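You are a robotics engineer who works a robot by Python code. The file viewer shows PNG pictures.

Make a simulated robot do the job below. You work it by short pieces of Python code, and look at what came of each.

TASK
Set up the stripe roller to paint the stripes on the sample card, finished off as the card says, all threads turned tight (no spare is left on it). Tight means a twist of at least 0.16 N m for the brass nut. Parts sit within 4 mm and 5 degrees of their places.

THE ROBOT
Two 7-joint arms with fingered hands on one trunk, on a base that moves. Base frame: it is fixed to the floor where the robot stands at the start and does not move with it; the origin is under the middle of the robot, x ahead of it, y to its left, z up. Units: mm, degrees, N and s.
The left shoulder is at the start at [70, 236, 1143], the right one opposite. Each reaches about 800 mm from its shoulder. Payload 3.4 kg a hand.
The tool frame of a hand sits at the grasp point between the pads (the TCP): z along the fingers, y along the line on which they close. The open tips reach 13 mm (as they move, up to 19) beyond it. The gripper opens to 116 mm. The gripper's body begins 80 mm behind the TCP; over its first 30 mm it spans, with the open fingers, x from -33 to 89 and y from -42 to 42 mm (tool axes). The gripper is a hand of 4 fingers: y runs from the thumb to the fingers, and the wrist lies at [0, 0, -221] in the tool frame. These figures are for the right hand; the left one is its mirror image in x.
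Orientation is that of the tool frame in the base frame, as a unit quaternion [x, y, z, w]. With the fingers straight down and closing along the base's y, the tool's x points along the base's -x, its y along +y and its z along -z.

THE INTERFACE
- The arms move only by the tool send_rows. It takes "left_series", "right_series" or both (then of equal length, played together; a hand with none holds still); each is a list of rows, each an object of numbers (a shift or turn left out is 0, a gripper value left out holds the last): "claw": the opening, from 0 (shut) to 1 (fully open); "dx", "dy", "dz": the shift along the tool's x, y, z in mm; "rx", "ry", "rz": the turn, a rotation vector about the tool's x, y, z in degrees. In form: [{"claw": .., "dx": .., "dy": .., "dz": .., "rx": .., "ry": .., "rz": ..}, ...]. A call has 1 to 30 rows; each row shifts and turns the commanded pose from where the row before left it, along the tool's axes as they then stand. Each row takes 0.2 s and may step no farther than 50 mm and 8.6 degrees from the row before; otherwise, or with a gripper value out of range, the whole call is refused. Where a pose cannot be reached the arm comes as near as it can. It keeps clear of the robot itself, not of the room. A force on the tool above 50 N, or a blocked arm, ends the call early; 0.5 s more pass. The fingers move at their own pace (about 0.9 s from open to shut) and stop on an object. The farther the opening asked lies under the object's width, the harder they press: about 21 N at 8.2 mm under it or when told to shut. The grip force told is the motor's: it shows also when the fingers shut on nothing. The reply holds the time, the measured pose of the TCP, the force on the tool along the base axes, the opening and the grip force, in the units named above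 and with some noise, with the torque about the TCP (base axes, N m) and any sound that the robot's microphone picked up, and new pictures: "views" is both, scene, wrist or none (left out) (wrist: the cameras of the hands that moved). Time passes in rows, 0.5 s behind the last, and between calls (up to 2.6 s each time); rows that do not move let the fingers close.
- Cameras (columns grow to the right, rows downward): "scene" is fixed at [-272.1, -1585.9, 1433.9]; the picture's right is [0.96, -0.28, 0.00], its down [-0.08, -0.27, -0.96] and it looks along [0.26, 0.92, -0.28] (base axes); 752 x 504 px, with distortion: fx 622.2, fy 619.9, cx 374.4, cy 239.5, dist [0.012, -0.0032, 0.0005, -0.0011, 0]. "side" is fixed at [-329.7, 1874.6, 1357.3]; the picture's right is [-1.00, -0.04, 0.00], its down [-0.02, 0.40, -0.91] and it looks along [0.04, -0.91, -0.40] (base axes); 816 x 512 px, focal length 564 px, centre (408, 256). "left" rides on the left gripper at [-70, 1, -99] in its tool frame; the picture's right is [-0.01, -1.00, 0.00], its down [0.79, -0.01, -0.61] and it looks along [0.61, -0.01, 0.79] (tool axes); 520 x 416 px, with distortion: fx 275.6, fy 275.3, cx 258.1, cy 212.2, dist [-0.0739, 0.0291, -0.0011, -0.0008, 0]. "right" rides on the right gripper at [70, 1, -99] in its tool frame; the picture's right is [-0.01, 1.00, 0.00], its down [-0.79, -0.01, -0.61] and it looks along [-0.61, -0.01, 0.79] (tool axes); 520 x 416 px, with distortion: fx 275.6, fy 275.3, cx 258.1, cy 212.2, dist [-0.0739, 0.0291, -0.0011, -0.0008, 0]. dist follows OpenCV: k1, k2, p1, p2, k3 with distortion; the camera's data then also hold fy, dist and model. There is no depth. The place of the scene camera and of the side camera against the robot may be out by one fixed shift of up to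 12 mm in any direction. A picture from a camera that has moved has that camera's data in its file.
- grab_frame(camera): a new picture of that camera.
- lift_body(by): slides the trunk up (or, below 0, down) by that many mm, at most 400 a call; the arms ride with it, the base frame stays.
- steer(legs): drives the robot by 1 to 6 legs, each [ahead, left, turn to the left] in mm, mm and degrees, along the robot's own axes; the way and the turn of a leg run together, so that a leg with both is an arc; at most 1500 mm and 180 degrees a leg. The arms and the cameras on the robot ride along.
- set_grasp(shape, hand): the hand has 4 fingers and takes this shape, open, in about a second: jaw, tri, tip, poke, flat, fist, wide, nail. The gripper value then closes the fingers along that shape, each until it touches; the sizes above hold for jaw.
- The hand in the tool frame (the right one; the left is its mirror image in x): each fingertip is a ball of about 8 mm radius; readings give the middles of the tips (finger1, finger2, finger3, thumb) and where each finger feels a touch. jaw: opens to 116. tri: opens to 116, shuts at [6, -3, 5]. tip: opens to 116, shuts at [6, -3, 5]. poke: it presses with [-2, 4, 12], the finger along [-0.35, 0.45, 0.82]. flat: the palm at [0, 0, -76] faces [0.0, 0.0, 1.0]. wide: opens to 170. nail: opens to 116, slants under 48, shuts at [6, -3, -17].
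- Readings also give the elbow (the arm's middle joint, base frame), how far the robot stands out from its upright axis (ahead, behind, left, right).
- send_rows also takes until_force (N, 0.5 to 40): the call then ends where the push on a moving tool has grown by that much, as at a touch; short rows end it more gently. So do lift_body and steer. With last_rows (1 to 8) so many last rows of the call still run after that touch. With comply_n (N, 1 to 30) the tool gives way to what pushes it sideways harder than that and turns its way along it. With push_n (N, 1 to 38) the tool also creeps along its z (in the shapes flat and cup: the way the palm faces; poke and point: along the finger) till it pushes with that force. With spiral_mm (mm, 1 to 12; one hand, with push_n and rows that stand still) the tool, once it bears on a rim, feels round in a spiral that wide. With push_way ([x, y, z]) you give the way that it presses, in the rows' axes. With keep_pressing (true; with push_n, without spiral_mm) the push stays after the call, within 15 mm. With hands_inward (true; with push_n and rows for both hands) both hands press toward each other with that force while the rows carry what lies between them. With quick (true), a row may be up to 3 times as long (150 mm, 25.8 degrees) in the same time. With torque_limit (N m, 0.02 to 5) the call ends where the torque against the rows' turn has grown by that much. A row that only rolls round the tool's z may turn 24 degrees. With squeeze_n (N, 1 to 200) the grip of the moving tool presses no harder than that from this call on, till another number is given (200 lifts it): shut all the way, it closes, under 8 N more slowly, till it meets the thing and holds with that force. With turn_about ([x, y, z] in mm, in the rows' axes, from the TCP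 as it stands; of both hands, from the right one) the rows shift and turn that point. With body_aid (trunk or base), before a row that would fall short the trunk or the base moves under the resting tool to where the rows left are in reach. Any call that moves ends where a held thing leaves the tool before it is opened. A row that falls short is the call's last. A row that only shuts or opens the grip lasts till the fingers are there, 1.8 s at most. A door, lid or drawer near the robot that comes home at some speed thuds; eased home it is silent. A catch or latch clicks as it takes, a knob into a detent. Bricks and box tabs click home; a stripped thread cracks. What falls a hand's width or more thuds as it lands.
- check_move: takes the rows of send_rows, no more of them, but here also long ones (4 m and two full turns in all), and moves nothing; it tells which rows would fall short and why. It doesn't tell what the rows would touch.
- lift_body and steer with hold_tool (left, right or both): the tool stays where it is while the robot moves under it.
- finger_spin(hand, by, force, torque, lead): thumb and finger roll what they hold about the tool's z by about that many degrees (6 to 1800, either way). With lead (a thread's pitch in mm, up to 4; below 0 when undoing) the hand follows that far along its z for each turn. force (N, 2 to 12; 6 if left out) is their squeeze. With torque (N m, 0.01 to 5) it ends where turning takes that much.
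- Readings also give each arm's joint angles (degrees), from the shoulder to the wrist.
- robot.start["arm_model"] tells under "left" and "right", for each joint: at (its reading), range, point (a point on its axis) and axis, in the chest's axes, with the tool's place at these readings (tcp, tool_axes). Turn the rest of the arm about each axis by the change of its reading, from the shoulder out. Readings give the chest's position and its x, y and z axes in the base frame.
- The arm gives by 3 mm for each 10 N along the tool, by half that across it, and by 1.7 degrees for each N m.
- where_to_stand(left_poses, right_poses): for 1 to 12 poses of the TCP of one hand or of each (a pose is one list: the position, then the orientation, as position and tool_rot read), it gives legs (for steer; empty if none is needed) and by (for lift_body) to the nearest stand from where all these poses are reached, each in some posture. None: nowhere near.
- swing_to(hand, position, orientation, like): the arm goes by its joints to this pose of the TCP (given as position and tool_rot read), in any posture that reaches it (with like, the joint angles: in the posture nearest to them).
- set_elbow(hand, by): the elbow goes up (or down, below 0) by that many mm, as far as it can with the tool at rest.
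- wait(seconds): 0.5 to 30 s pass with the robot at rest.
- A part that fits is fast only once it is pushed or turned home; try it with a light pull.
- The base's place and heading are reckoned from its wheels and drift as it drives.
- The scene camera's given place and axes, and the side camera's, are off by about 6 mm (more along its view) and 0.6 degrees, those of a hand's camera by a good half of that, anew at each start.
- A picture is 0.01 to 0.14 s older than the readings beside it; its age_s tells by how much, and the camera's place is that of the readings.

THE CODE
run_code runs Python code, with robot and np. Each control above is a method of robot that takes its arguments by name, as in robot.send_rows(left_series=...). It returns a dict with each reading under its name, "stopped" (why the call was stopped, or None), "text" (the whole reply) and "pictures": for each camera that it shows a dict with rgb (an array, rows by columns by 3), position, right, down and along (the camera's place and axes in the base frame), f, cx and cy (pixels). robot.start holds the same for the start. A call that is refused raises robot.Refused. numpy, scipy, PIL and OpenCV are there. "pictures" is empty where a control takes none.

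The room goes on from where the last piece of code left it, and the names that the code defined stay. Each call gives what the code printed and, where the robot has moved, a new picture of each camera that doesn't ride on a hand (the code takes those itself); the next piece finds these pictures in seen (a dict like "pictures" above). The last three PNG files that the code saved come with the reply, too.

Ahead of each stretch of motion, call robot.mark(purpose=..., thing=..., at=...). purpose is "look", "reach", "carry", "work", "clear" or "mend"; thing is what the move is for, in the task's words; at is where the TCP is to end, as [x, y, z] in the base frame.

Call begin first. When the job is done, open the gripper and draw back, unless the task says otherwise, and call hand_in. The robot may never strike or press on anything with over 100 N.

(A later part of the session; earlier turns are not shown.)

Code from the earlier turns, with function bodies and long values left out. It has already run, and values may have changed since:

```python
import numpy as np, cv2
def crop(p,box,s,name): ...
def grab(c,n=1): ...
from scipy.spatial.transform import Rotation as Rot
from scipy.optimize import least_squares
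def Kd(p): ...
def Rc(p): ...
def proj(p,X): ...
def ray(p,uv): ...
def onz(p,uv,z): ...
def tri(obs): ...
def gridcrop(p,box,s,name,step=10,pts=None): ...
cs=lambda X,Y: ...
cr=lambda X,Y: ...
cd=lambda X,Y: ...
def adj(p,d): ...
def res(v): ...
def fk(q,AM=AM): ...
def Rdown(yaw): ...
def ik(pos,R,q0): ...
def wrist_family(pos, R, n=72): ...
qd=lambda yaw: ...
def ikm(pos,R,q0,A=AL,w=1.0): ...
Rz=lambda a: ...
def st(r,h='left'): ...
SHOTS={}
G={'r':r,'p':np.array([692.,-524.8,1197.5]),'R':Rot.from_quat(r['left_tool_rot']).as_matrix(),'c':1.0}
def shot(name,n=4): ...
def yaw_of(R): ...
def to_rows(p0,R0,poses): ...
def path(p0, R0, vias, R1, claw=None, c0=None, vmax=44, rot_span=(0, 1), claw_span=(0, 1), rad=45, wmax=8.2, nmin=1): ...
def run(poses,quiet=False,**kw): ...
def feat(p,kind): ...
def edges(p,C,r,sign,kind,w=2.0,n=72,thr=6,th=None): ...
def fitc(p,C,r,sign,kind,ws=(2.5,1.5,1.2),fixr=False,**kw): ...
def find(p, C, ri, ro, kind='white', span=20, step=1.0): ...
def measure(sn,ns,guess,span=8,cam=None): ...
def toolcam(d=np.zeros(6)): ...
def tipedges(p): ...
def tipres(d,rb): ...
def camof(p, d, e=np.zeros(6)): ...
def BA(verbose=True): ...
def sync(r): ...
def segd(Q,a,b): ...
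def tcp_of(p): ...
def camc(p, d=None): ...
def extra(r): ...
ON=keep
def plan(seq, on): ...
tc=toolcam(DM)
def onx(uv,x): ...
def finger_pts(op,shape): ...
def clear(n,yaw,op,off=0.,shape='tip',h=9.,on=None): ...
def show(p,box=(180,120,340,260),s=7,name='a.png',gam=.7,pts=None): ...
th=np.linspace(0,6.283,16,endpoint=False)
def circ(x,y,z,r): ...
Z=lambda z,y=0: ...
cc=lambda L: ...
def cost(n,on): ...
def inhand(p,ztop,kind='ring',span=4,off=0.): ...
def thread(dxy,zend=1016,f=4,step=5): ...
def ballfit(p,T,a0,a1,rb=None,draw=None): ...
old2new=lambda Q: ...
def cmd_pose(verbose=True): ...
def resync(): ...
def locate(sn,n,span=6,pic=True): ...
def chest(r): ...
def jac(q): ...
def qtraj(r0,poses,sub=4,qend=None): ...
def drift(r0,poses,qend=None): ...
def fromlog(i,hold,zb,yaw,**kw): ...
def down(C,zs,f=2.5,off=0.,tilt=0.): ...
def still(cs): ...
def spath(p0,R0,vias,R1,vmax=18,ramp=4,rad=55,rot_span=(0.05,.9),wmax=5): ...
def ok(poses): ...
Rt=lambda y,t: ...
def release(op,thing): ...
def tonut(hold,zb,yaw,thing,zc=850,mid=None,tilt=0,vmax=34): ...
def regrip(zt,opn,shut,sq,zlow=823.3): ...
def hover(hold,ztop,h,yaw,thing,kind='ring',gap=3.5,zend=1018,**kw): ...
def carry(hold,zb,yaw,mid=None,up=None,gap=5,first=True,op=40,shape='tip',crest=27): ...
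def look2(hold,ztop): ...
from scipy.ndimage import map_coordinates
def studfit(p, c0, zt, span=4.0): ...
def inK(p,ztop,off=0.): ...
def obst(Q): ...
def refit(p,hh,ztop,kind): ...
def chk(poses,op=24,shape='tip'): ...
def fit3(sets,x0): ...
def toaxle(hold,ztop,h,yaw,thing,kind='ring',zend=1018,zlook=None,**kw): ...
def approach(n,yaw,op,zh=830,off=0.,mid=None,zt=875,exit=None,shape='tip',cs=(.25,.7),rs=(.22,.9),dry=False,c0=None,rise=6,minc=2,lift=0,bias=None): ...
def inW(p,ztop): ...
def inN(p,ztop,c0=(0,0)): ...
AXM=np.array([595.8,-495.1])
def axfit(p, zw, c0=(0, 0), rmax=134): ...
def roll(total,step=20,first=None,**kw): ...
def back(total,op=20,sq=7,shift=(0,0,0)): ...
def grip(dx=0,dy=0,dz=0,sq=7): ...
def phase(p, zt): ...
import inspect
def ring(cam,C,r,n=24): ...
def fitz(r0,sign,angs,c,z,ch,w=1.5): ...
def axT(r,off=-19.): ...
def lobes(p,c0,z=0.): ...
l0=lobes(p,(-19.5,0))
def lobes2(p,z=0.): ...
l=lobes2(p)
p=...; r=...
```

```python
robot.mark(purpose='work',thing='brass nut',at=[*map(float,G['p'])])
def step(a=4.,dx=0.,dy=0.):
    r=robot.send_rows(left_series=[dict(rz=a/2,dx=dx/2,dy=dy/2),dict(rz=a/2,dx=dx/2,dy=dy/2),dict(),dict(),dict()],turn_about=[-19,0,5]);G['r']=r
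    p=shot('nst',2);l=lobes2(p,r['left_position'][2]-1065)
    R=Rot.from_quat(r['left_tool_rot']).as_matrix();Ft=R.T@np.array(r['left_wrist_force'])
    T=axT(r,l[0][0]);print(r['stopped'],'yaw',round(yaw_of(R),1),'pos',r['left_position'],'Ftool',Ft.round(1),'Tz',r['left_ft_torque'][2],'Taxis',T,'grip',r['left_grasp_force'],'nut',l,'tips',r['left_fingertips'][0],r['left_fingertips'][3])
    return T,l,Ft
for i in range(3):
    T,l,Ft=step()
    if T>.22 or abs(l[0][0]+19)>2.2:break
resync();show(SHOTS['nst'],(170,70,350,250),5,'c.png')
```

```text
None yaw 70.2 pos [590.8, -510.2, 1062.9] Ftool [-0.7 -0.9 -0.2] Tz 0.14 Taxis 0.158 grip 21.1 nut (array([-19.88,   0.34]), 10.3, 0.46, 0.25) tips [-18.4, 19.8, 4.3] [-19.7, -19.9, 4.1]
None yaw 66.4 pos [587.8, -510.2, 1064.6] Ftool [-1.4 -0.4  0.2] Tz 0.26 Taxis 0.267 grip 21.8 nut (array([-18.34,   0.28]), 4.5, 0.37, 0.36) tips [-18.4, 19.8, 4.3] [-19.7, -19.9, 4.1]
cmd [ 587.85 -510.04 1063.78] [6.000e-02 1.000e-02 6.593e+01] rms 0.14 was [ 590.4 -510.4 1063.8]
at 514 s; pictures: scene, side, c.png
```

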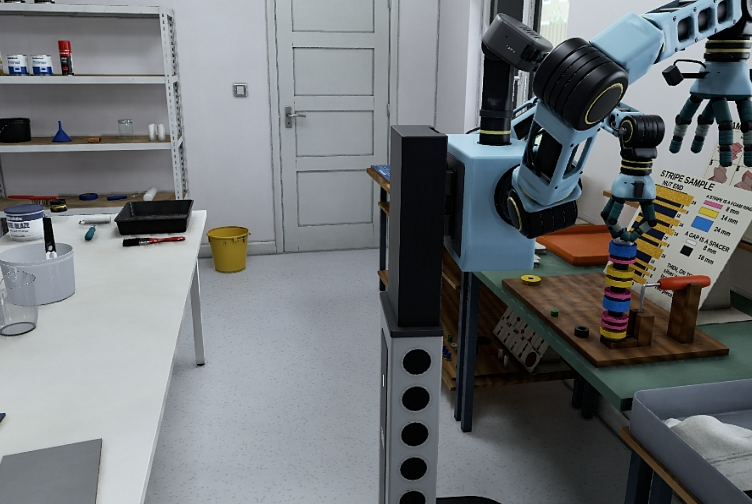

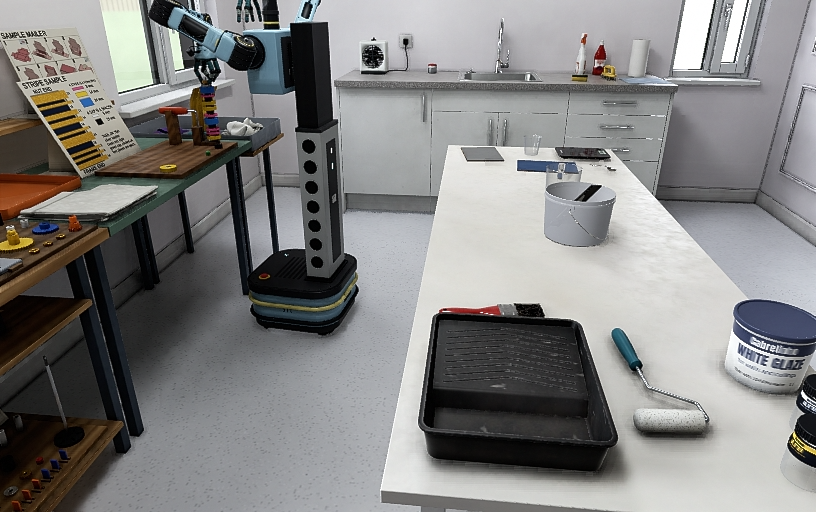

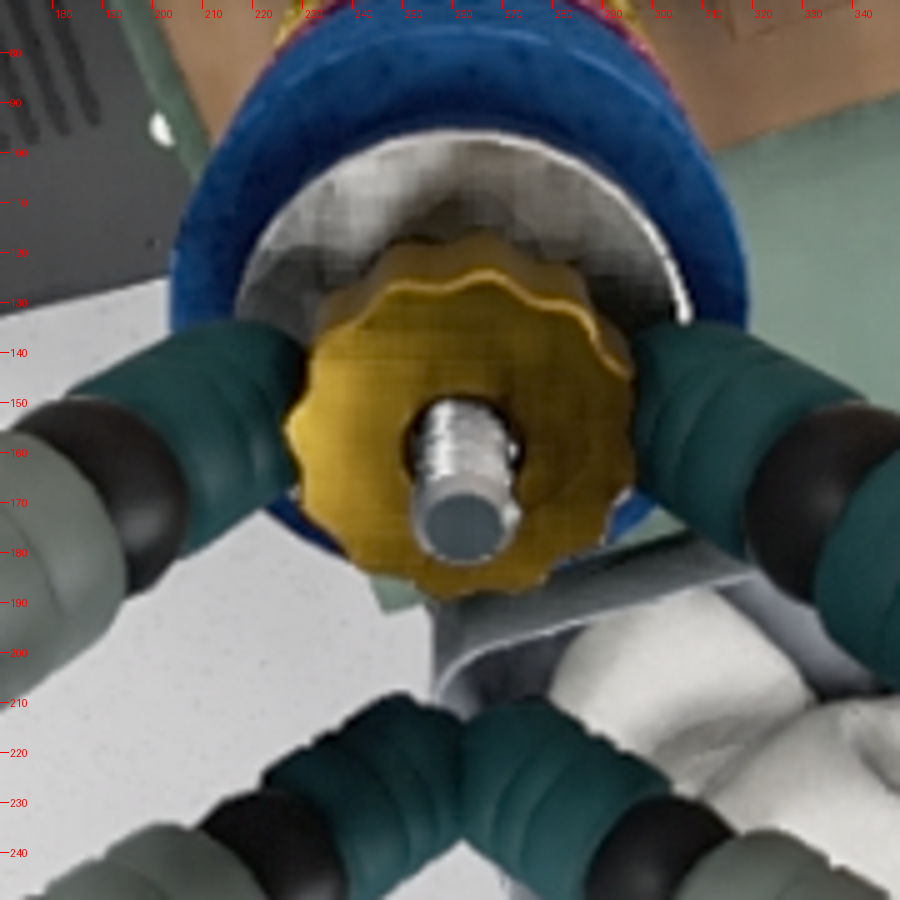

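```python
print([l for l in G['r']['text'].split('\n') if 'heard' in l])
print(ON)
p0=G['p'].copy();R0=G['R'];Y=85.;R1=Rdown(Y)
C=np.array([559.,-317.]);T=C-(R1@[-19,0,5])[:2]
up=[(p0,R0,36/116),(p0+[0,0,8],R0,None),(p0+[0,0,24],R0,None)]
po=path(p0+[0,0,24],R0,[p0+[0,0,46],(590,-400,1085),(582,-365,930),(*T,850)],R1,claw=32/116,vmax=46)
poses=up+po
print(len(poses),T);print(chk(poses[3:],34));ok(poses)
```

```text
[]
{'cap', 'Y1', 'K1'}
13 [ 557.34404089 -335.92769926]
[(11, 'axle'), (1, 'axle'), (29, 'pile'), (40, 'pile'), (50, 'pile'), (52, 'pile'), (64, 'pile'), (79, 'pile'), (84, 'pile'), (86, 'pile')]
at 514 s; pictures: scene, side
```

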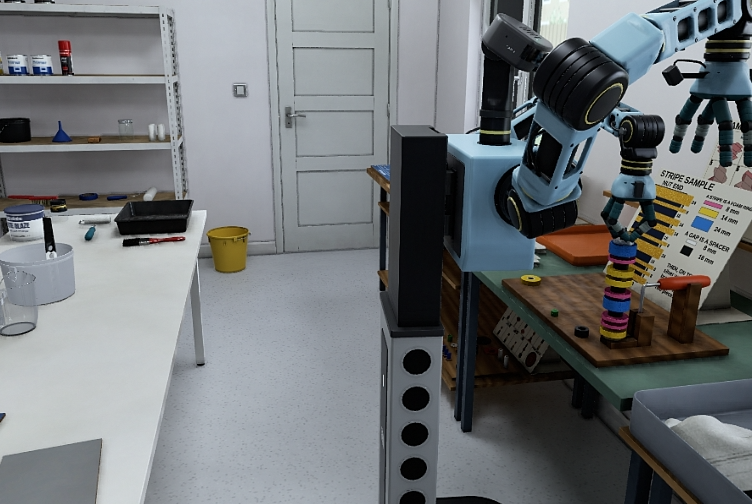

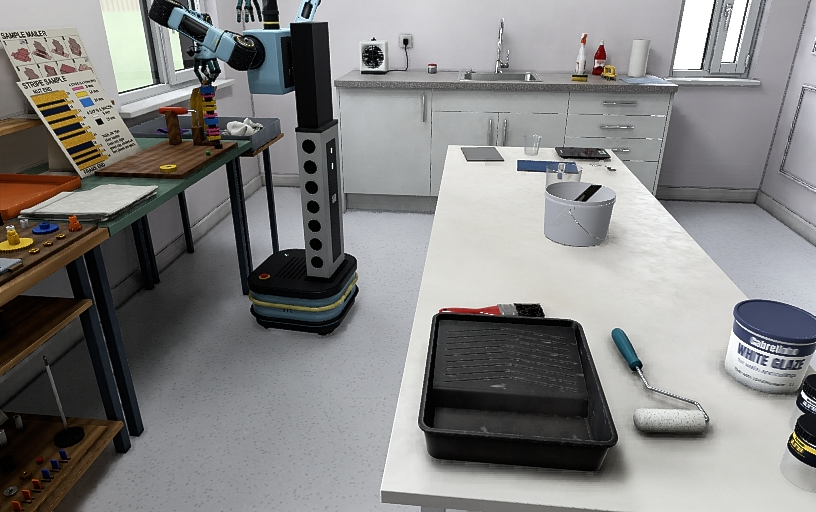

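```python
po=path(p0+[0,0,24],R0,[p0+[0,0,62],(590,-410,1110),(582,-365,940),(*T,880),(*T,838)],R1,claw=32/116,vmax=46,rad=40)
poses=up+po
w=chk(poses[3:],34);print(w,[q.round().tolist() for q,_,_ in poses]);ok(poses)
assert min(w)[0]>=9
robot.mark(purpose='clear',thing='brass nut',at=[*map(float,p0+[0,0,24])])
r=run(poses[:1]+[(p0,R0,None)],quiet=True);st(r);extra(r)
p=shot('nrel',2);print(lobes2(p))
robot.mark(purpose='reach',thing='green cap',at=[float(T[0]),float(T[1]),815.])
r=run(poses[1:]);extra(r)
p=shot('caph',4)
show(p,(200,70,330,200),7,'c.png')
```

```text
[(13, 'axle'), (22, 'axle'), (29, 'axle'), (39, 'pile'), (42, 'pile'), (52, 'pile'), (57, 'pile'), (74, 'pile'), (89, 'pile'), (85, 'pile'), (84, 'pile')] [[588.0, -510.0, 1064.0], [588.0, -510.0, 1072.0], [588.0, -510.0, 1088.0], [588.0, -508.0, 1105.0], [589.0, -475.0, 1120.0], [589.0, -433.0, 1112.0], [589.0, -403.0, 1081.0], [587.0, -391.0, 1039.0], [585.0, -380.0, 997.0], [582.0, -368.0, 955.0], [572.0, -353.0, 915.0], [560.0, -339.0, 876.0], [557.0, -336.0, 848.0], [557.0, -336.0, 838.0]]
t 515.1 stop None pos [ 587.6 -510.3 1065.1] rpy [ 0.4  0.  65.8] F [0.4, -0.5, -0.3] T [0.0, 0.02, 0.01] open 36.4 grip 0.0
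    ['left_fingertips: [[-19.4, 25.9, 4.8], [19.0, 23.8, 4.3], [19.0, -23.6, 4.2], [-18.9, -25.6, 3.2]]']
(array([-18.73,   0.12]), 4.2, 0.4, 0.44)
t 519.0 stop None pos [ 556.8 -335.1  838.1] rpy [ 0.2  0.  84.7] F [-0.1, -0.2, -0.3] T [0.03, -0.03, -0.02] open 31.8 grip 0.1
   err [-0.5  0.8  0.1] elbow [576.7, -62.7, 1199.0] q [98.2, 50.5, -128.1, 137.0, -110.6, 64.9, 94.1]
    ['left_fingertips: [[-18.8, 24.6, 5.1], [18.7, 23.9, 4.9], [19.0, -23.6, 4.2], [-18.7, -24.3, 5.3]]']
at 519 s; pictures: scene, side, c.png
```

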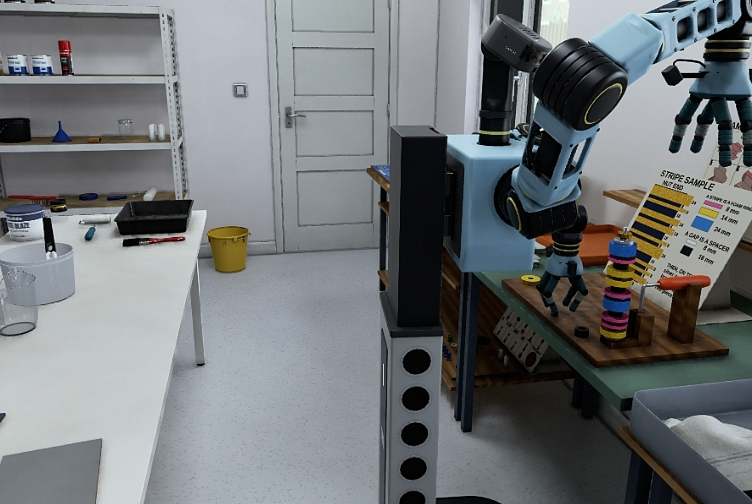

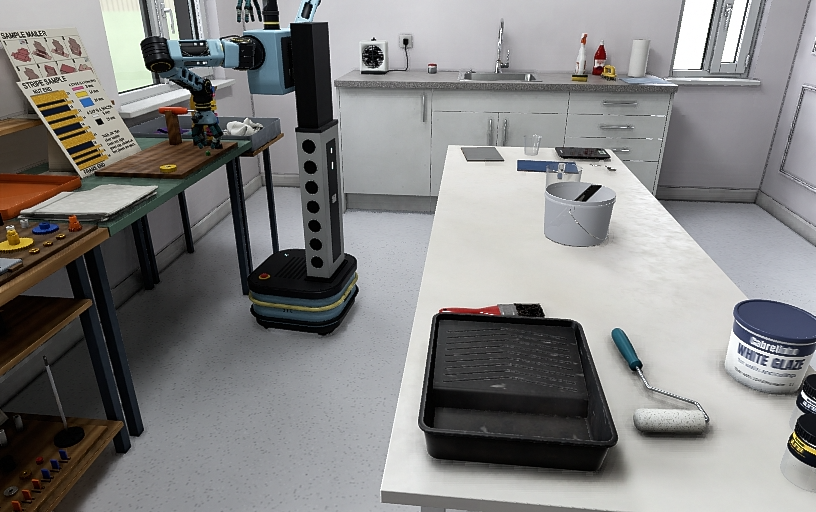

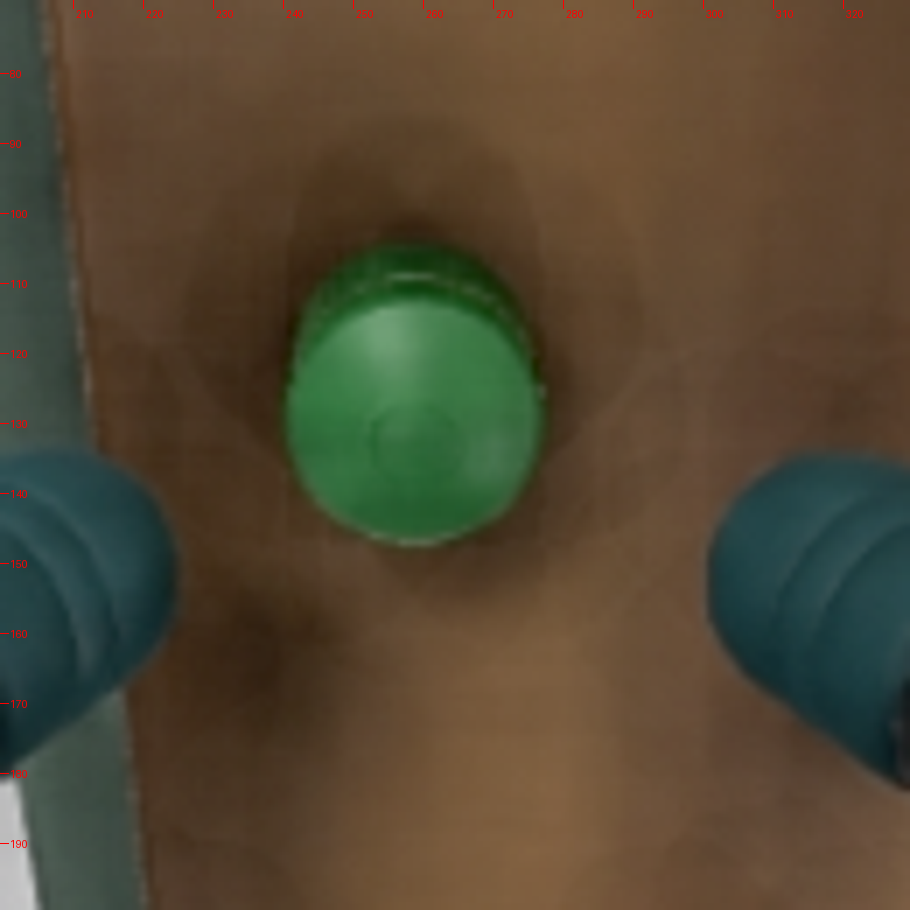

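```python
p=SHOTS['caph'];F=p['rgb'].astype(float);Gr=F[...,1]-.5*(F[...,0]+F[...,2])
def fitcirc(ch,c,r0,z,angs,sign=-1,w=1.5,it=2,fixr=None):
    c=np.array(c,float)
    for _ in range(it):
        E=[]
        for a in np.radians(angs):
            rr=r0+np.linspace(-w,w,41);P=np.c_[c[0]+rr*np.cos(a),c[1]+rr*np.sin(a),z+0*rr];uv=proj(tc,P)
            v=map_coordinates(ch,[uv[:,1],uv[:,0]],order=1);g=sign*np.convolve(np.gradient(v),np.ones(5)/5,'same');k=np.argmax(g[3:-3])+3;E.append(P[k,:2])
        E=np.array(E);s=least_squares(lambda v:np.linalg.norm(E-v[:2],axis=1)-(fixr or v[2]),[*c,r0],loss='cauchy',f_scale=.2);c=s.x[:2];r0=fixr or s.x[2]
    return np.r_[c,r0].round(2),np.std(s.fun).round(2)
zb=838.1-800.3
for h in (11,12,13,14,15,16):
    print(h,fitcirc(F[...,1],(-20,1.3),8.8,zb-h,np.arange(0,360,5)),'button',onz(tc,[[259,133]],zb-h).round(1) if False else '')
print('foot',fitcirc(Gr,(-20,1.3),9,zb,np.arange(115,246,5)))
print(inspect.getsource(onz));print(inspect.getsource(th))
show(p,(232,95,288,155),16,'c.png',gam=.6)
gridcrop(grab('scene',6),(535,280,595,330),14,'a.png')
```

```text
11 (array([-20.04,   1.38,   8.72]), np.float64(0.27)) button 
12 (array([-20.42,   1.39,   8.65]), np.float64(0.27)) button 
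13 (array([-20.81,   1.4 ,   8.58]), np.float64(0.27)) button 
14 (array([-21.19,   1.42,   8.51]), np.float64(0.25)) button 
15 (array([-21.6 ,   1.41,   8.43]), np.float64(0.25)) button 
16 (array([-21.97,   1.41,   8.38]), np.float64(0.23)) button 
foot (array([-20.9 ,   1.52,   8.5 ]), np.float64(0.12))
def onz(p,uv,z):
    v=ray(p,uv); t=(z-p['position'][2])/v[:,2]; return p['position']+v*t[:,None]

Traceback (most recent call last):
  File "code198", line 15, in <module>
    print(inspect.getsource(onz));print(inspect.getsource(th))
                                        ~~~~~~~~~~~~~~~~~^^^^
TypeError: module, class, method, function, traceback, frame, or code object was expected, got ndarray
at 519 s; pictures: none, as the robot has not moved
```

```python
C=G['p']+G['R']@[-20.8,1.45,25]
robot.mark(purpose='reach',thing='green cap',at=[float(C[0]-1.7),float(C[1]-18.9),815.])
G['c']=32/116
r=down(C,[830,822,817,815],f=2.5,off=-19.)
p=shot('capd',4);F=p['rgb'].astype(float);Gr=F[...,1]-.5*(F[...,0]+F[...,2]);zb=r['left_position'][2]-800.3
print(fitcirc(F[...,1],(-19,0),8.6,zb-13.2,np.arange(0,360,5)),fitcirc(Gr,(-19,0),8.6,zb,np.arange(115,246,5)))
show(p,(200,100,330,210),7,'c.png')
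```

```text
t 520.5 stop None pos [ 557.1 -334.1  816.6] rpy [ 0.2  0.1 84.6] F [0.0, -0.4, -0.6] T [-0.02, 0.0, -0.05] open 31.8 grip 0.1
   err [ 1.2 -0.1  1.6] elbow [574.7, -59.3, 1176.9] q [90.3, 51.5, -125.3, 134.5, -116.0, 65.6, 93.4]
(array([-18.42,   0.42,   8.64]), np.float64(0.19)) (array([-18.76,   0.6 ,   8.29]), np.float64(0.15))
at 520 s; pictures: scene, side, c.png
```

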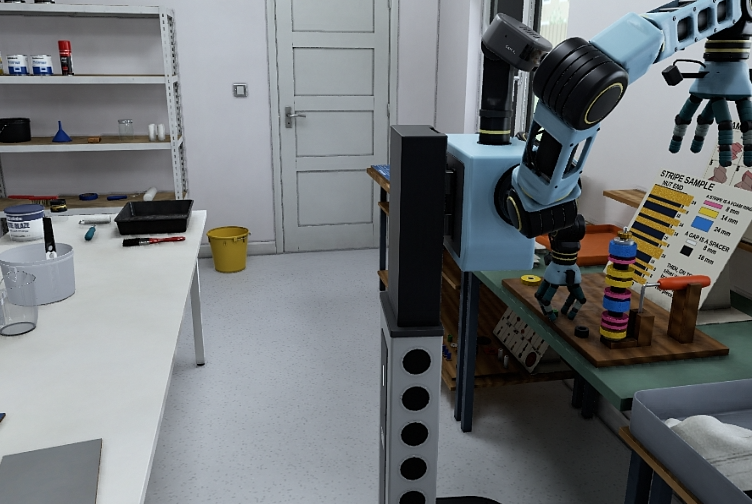

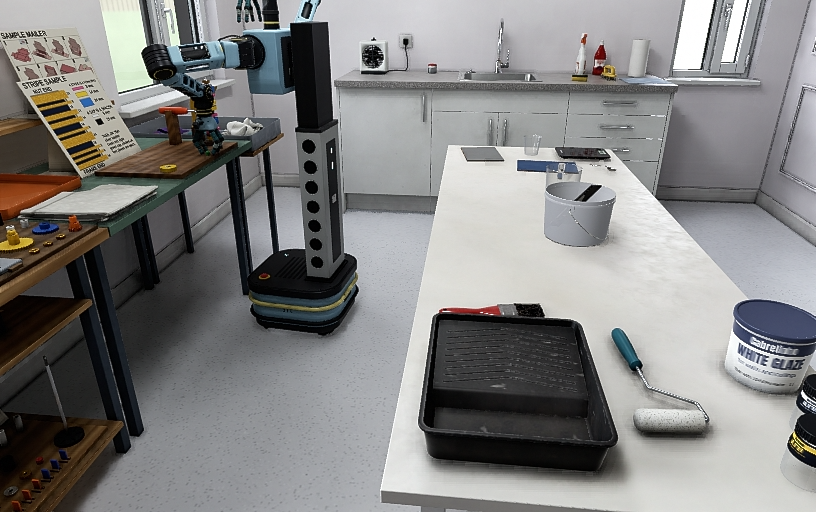

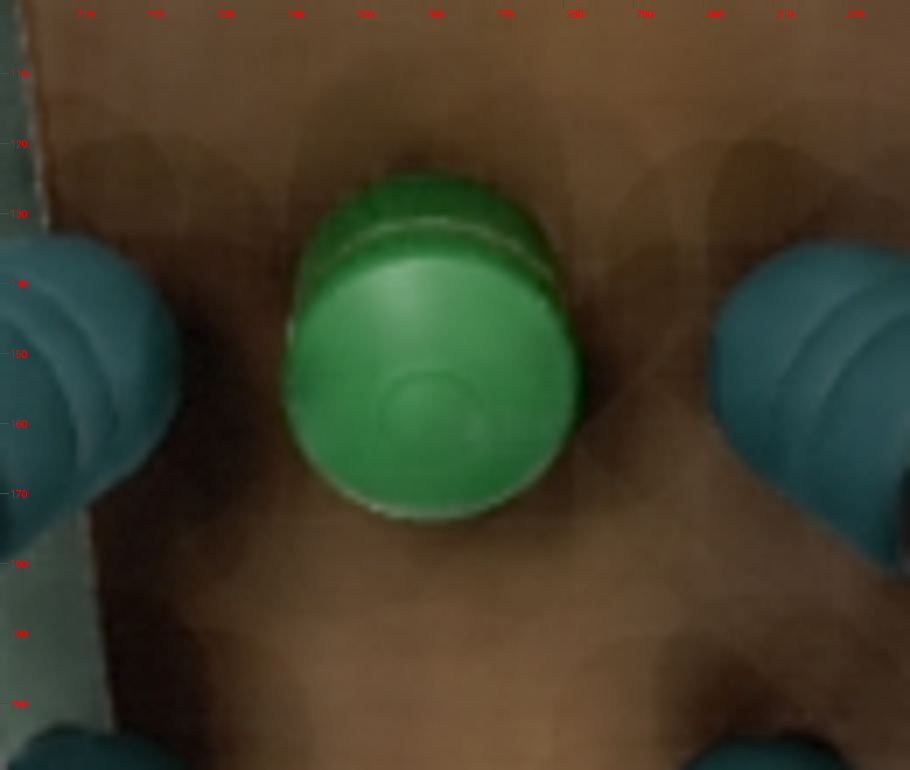

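```python
q=G['p']+G['R']@[.2,.6,1.5]
r=run([(q,G['R'],24/116),(q,G['R'],None)],quiet=True);st(r)
p=shot('capd2',3);F=p['rgb'].astype(float);zb=r['left_position'][2]-800.3
l=fitcirc(F[...,1],(-19,0),8.6,zb-13.2,np.arange(0,360,5));print(l)
if abs(l[0][0]+19)<1.:
    r=run(still([5,None,None]),squeeze_n=7,quiet=True);st(r);extra(r)
    p=shot('capg',4);F=p['rgb'].astype(float);zb=r['left_position'][2]-800.3
    print(fitcirc(F[...,1],(-19,0),8.6,zb-13.2,np.r_[-50:51:5,130:231:5]))
show(p,(200,100,330,210),7,'c.png')
```

```text
t 521.4 stop None pos [ 556.8 -332.3  815.1] rpy [ 0.2  0.  84.7] F [0.4, 0.6, 0.4] T [0.0, 0.01, -0.03] open 22.8 grip 0.2
(array([-18.22,  -0.77,   8.65]), np.float64(0.16))
t 522.8 stop None pos [ 556.8 -332.4  815.1] rpy [ 0.2  0.  84.6] F [0.3, 0.6, -0.1] T [-0.01, 0.01, -0.02] open 11.9 grip 7.1
    ['left_fingertips: [[-19.5, 13.9, 4.7], [18.9, 7.3, 1.2], [19.2, -5.6, 2.6], [-18.1, -13.8, 4.5]]', 'left_touch: [[-18.5, 9.4, 4.7], -, -, [-19.0, -9.0, 4.4]]']
(array([-17.76,  -0.12,   8.65]), np.float64(0.17))
at 523 s; pictures: scene, side, c.png
```

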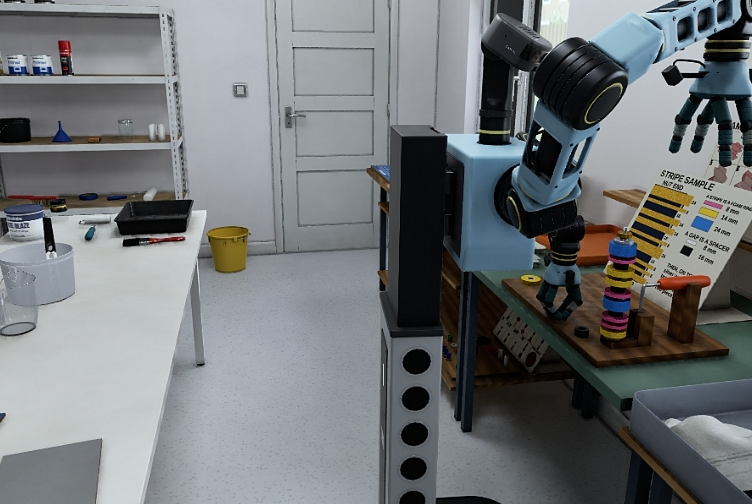

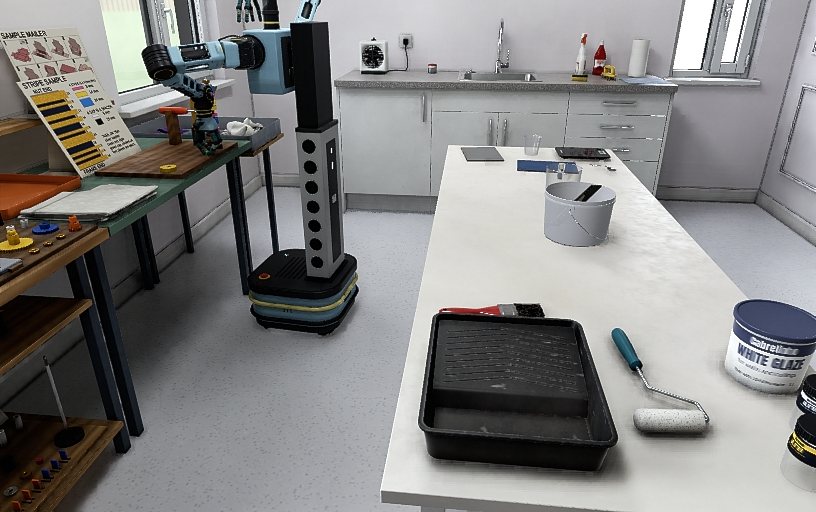

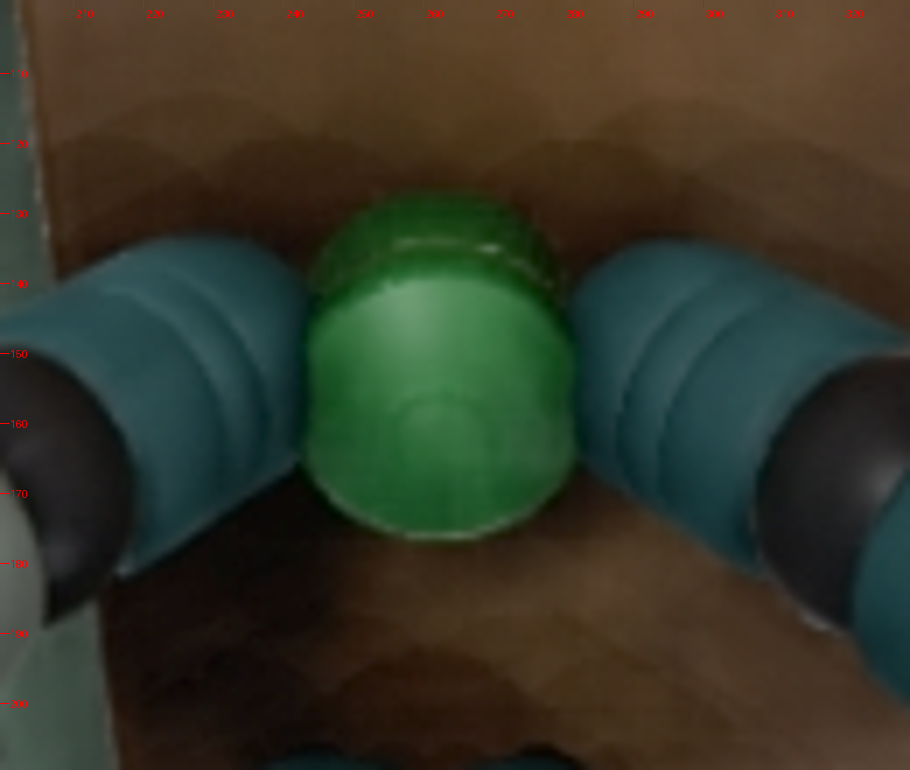

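```python
def caphold(p):
    F=p['rgb'].astype(float);Gr=F[...,1]-.5*(F[...,0]+F[...,2])
    return fitcirc(F[...,1],(-18,0),8.6,1.6,np.r_[-50:51:5,130:231:5]),fitcirc(Gr,(-18,0),8.4,14.8,np.arange(135,226,5),fixr=8.4)
print(caphold(SHOTS['capg']))
T=AXM-(Rdown(85)@[-17.8,-.1,0])[:2]
robot.mark(purpose='carry',thing='green cap',at=[float(T[0]),float(T[1]),1082.])
r=run([(G['p']+[0,0,8],G['R'],None)]);extra(r)
p=shot('capl',3);h=caphold(p);print(h)
show(p,(200,100,330,210),7,'b.png')
if abs(h[0][0][0]+18)<1.2 and r['left_opening']>9:
    poses,T=carry((h[0][0][0],h[0][0][1]),14.8,85.,mid=[[580,-368,955]],up=880,gap=9,first=False,op=12)
    r=run(poses);extra(r)
    p=shot('caph2',4);print(caphold(p))
    show(p,(190,50,330,200),6,'c.png')
```

```text
((array([-17.77,  -0.11,   8.65]), np.float64(0.17)), (array([-18.08,  -0.06,   8.4 ]), np.float64(0.18)))
t 523.6 stop None pos [ 556.5 -334.6  821.7] rpy [ 0.2  0.  84.7] F [-0.1, 0.4, 0.1] T [-0.01, 0.01, 0.02] open 11.7 grip 7.1
   err [ 1.3 -0.5  0.2] elbow [573.3, -59.6, 1175.4] q [90.9, 52.0, -124.8, 135.3, -115.2, 66.3, 93.3]
    ['left_fingertips: [[-19.5, 13.9, 4.7], [18.9, 7.3, 1.2], [19.2, -5.6, 2.6], [-18.1, -13.8, 4.5]]', 'left_touch: [[-18.2, 9.2, 5.0], -, -, [-19.2, -9.3, 4.6]]']
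((array([-17.74,  -0.14,   8.64]), np.float64(0.15)), (array([-18.05,  -0.11,   8.4 ]), np.float64(0.11)))
(20, 'axle') 11 [[587.0, -438.0, 1118.0], [591.0, -482.0, 1119.0], [594.0, -509.0, 1111.0], [594.0, -513.0, 1101.0]]
t 527.1 stop None pos [ 594.7 -511.9 1102.6] rpy [ 0.   0.  84.9] F [-0.4, -1.0, 0.2] T [-0.01, -0.02, 0.01] open 11.4 grip 6.9
   err [0.6 0.9 1.3] elbow [597.1, -204.7, 1317.1] q [118.1, 18.8, -93.1, 105.2, -62.9, 89.0, 90.3]
    ['left_fingertips: [[-19.5, 13.9, 4.7], [18.9, 7.3, 1.2], [19.2, -5.6, 2.6], [-18.1, -13.8, 4.5]]', 'left_touch: [[-17.5, 8.7, 4.1], -, -, [-18.9, -8.6, 5.0]]']
((array([-17.71,  -0.13,   8.59]), np.float64(0.31)), (array([-18.11,  -0.28,   8.4 ]), np.float64(0.15)))
at 527 s; pictures: scene, side, b.png, c.png
```

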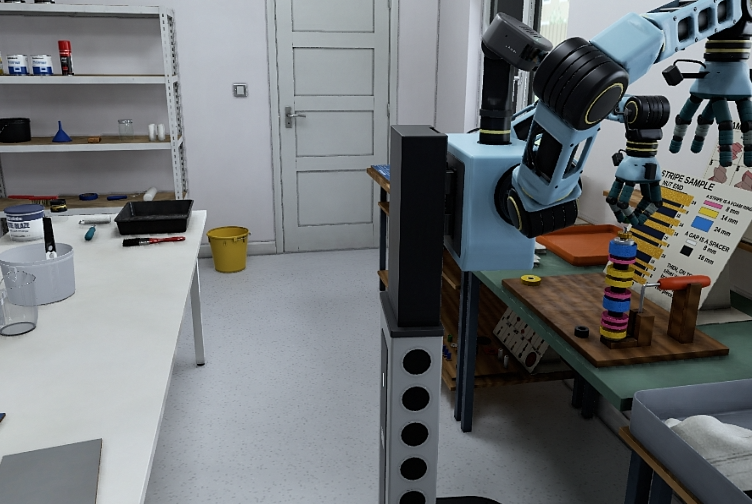

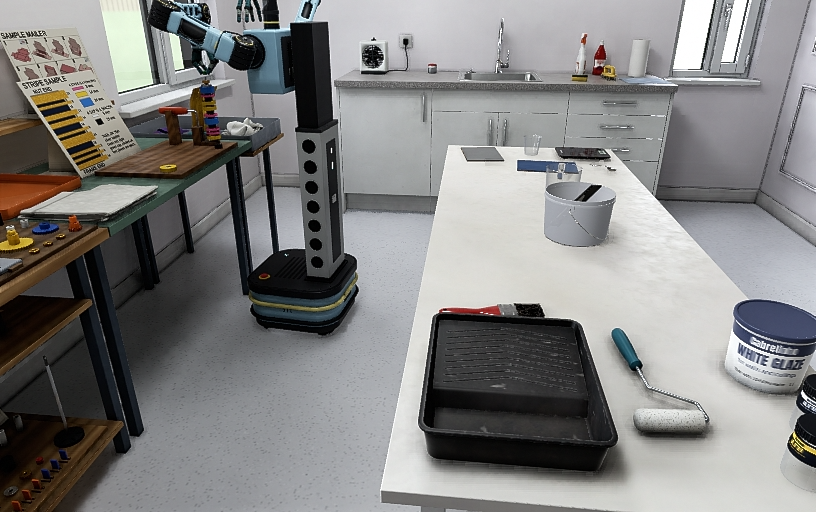

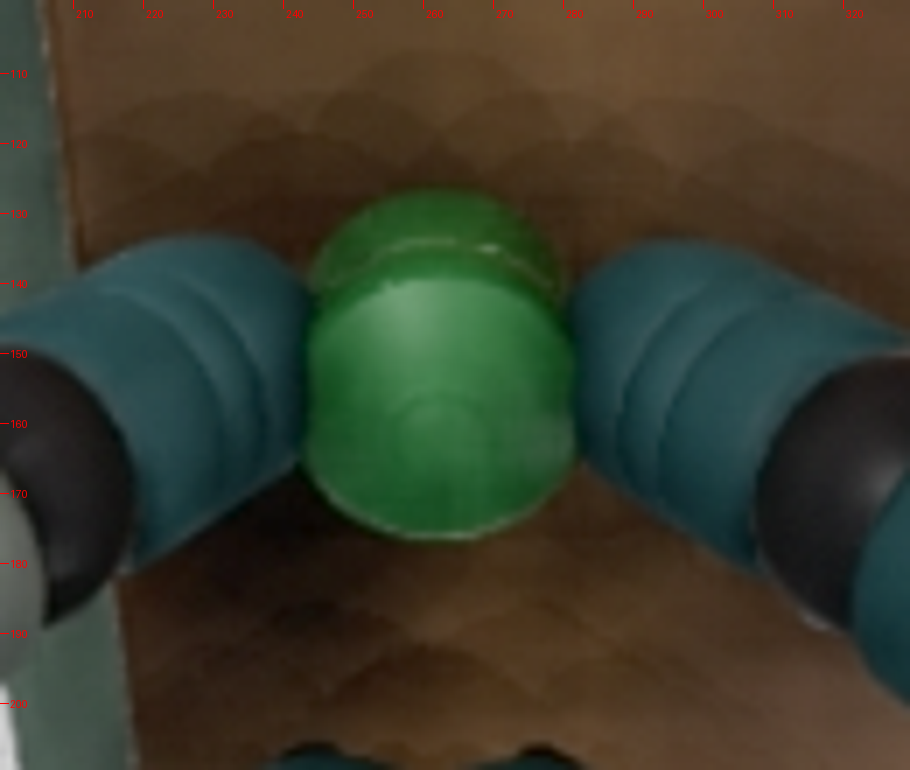

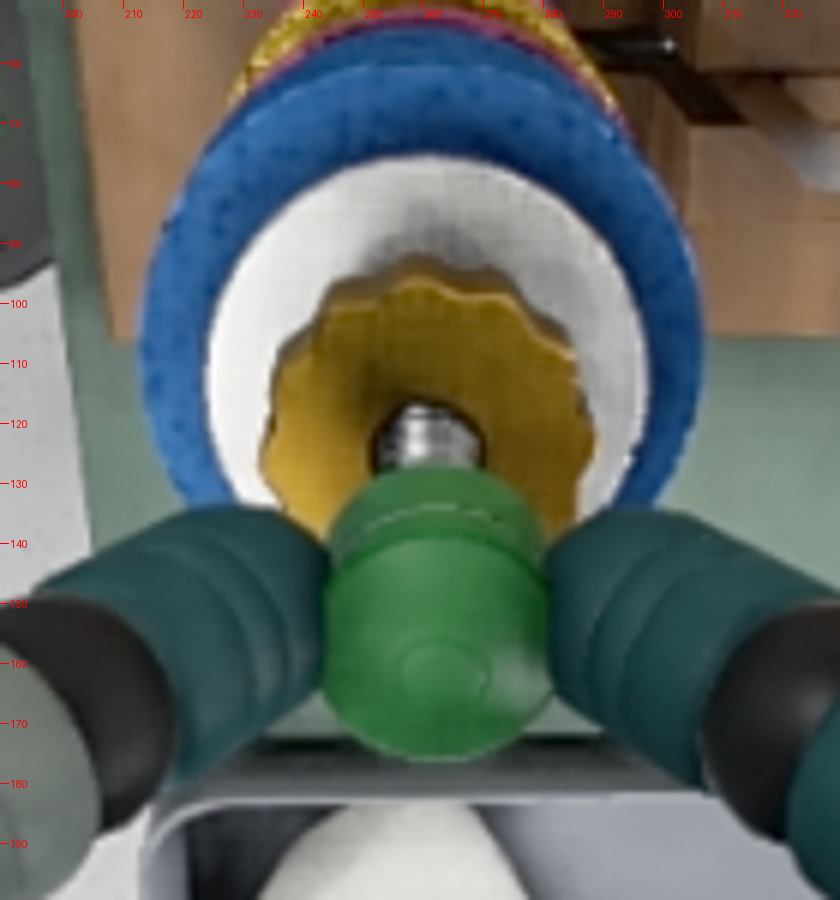

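```python
p=SHOTS['caph2'];F=p['rgb'].astype(float);Yc=F[...,0]+F[...,1]-2*F[...,2]
z=1102.6-1065.3
print(fitcirc(Yc,(-18,0),4.95,z,np.arange(85,276,5),sign=1,fixr=4.95),fitcirc(Yc,(-18,0),4.95,z,np.arange(85,276,5),sign=1))
print(fitcirc(Yc/(F.sum(2)+30),(-18,0),14,z,np.r_[70:101:2,260:291:2],sign=-1))
pn=SHOTS['nb'];Fn=pn['rgb'].astype(float);Yn=Fn[...,0]+Fn[...,1]-2*Fn[...,2]
print('nb',fitcirc(Yn,(-20,.8),4.95,1084.5-1065.3,np.arange(85,276,5),sign=1,fixr=4.95),studfit(pn,(-20,.8),1084.5-1077.8))
```

```text
(array([-18.67,   0.08,   4.95]), np.float64(0.14)) (array([-18.64,   0.07,   4.98]), np.float64(0.14))
(array([-18.64,   0.25,  13.97]), np.float64(0.35))
nb (array([-20.3 ,   0.78,   4.95]), np.float64(0.09)) (array([-20.2,   0.8,   6.7]), 114, np.float64(3.4))
at 527 s; pictures: none, as the robot has not moved
```

```python
r=thread((-.6,.3),zend=1080.5,f=3,step=3.5)
if r['stopped']:resync()
p=shot('capt',4);print(caphold(p))
show(p,(190,70,330,200),6,'c.png')
gridcrop(grab('scene',6),(595,200,655,260),12,'a.png')
```

```text
t 529.0 stop stopped in row 6 (left hand): the force on the tool changed by as much as was asked; the commanded pose now lies on the row's line, as far along as the tool got pos [ 595.  -511.6 1085.8] rpy [-0.1 -0.1 84.9] F [0.2, 0.1, -0.6] T [-0.02, -0.03, 0.0] open 11.4 grip 7.0
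   err [1.1 0.5 5.3] elbow [596.7, -206.4, 1310.8] q [116.7, 18.9, -94.5, 106.5, -64.6, 87.2, 90.9]
    ['left_fingertips: [[-19.5, 13.9, 4.7], [18.9, 7.3, 1.2], [19.2, -5.6, 2.6], [-18.1, -13.8, 4.5]]', 'left_touch: [[-17.2, 8.0, 3.1], -, -, [-19.0, -9.4, 3.9]]']
cmd [ 594.37 -511.9  1084.43] [ 3.000e-02 -1.000e-02  8.495e+01] rms 0.11 was [ 593.9 -512.1 1085.8]
((array([-17.37,  -0.14,   8.75]), np.float64(0.52)), (array([-17.97,  -0.1 ,   8.4 ]), np.float64(0.1)))
at 529 s; pictures: scene, side, c.png, a.png
```

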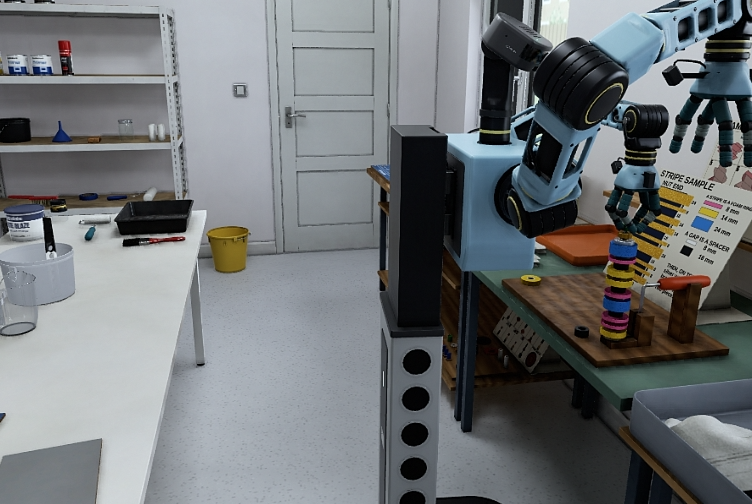

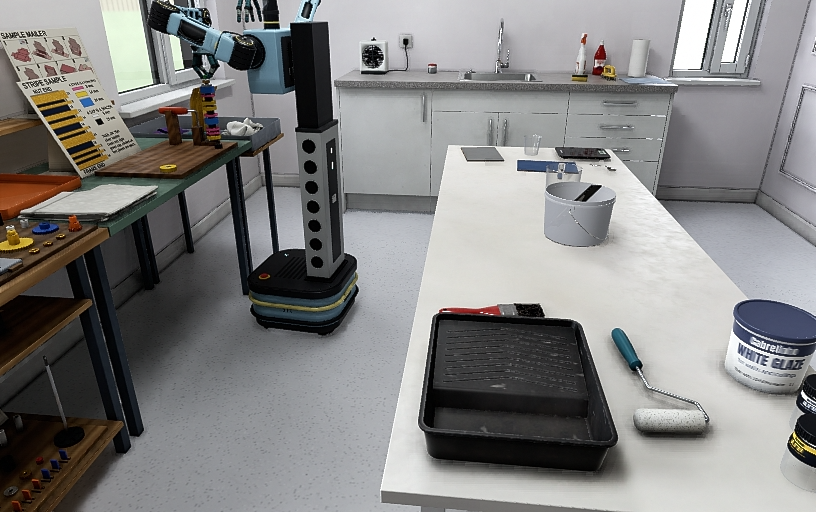

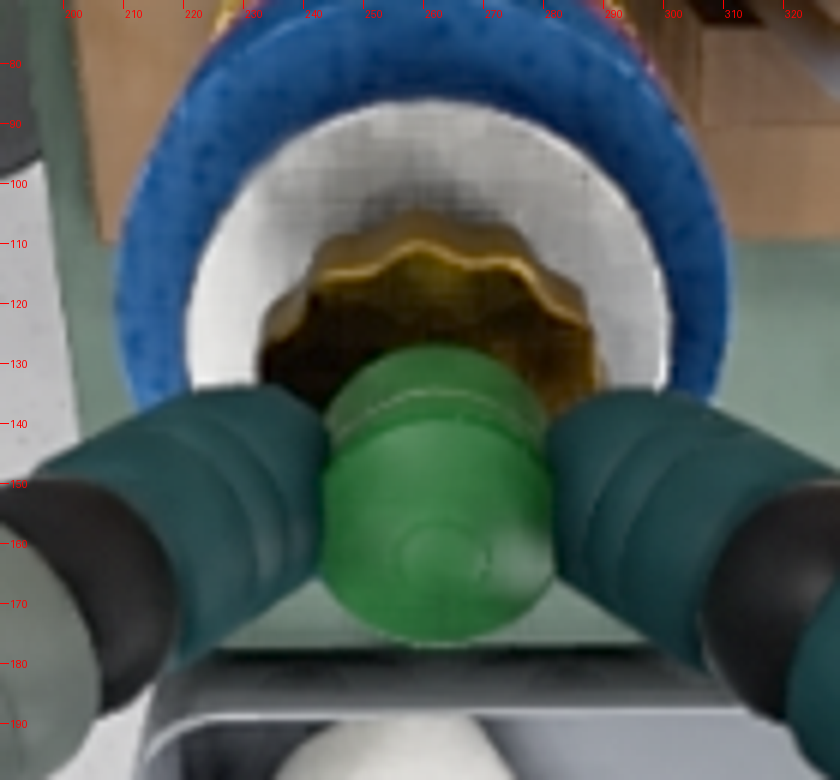

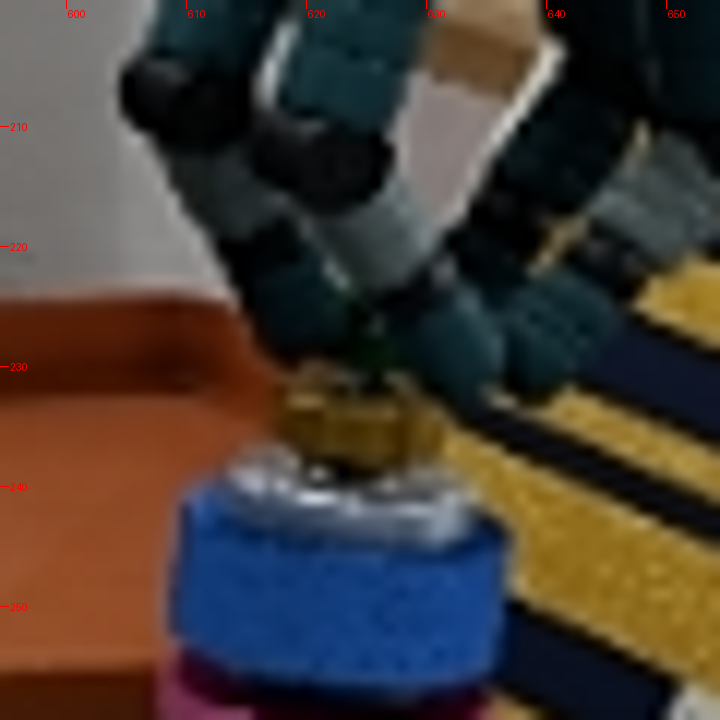

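```python
robot.mark(purpose='work',thing='green cap',at=[float(G['p'][0]),float(G['p'][1]),1081.])
r=run(still([3,None,None]),squeeze_n=13,quiet=True);st(r);extra(r)
p=shot('capu',2);h=caphold(p);print(h)
if abs(h[1][0][0]+18.5)<1.8:
    p0=G['p'].copy();R=G['R']
    r=run([(p0-[0,0,1.*i],R,None) for i in range(1,9)],until_force=13);extra(r);print(r['text'].split('\n')[-1])
    resync()
    p=shot('capv',4);print(caphold(p))
show(p,(190,70,330,200),6,'c.png')
gridcrop(grab('scene',6),(595,200,655,260),12,'a.png')
```

```text
t 529.8 stop None pos [ 595.  -511.6 1085.9] rpy [-0.1 -0.1 84.9] F [0.3, 0.2, 0.2] T [0.02, 0.0, 0.01] open 11.1 grip 13.3
    ['left_fingertips: [[-19.5, 13.9, 4.7], [19.5, 5.8, 1.6], [19.6, -4.8, 1.8], [-19.1, -12.4, 3.9]]', 'left_touch: [[-18.5, 9.3, 4.5], -, -, [-18.6, -7.9, 3.7]]']
((array([-17.29,   0.35,   8.69]), np.float64(0.52)), (array([-17.95,  -0.04,   8.4 ]), np.float64(0.12)))
t 531.7 stop None pos [ 593.5 -511.5 1081. ] rpy [-0.1 -0.2 84.9] F [1.4, -0.4, 7.9] T [0.17, 0.01, 0.0] open 11.5 grip 12.5
   err [-0.9  0.4  4.6] elbow [598.4, -206.4, 1309.9] q [116.4, 18.7, -94.9, 106.7, -65.1, 86.8, 91.1]
    ['left_fingertips: [[-18.8, 14.2, 4.4], [19.5, 5.8, 1.6], [19.6, -4.8, 1.8], [-19.1, -12.4, 3.9]]', 'left_touch: [[-18.7, 9.2, 4.3], -, -, [-19.5, -8.2, 3.0]]', 'heard: snap']
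heard: snap
cmd [ 594.5  -511.84 1076.32] [-8.000e-02 -1.000e-02  8.503e+01] rms 0.22 was [ 594.4 -511.9 1076.4]
((array([-18.13,   0.08,   9.27]), np.float64(0.55)), (array([-17.05,  -0.13,   8.4 ]), np.float64(0.11)))
at 532 s; pictures: scene, side, c.png, a.png
```

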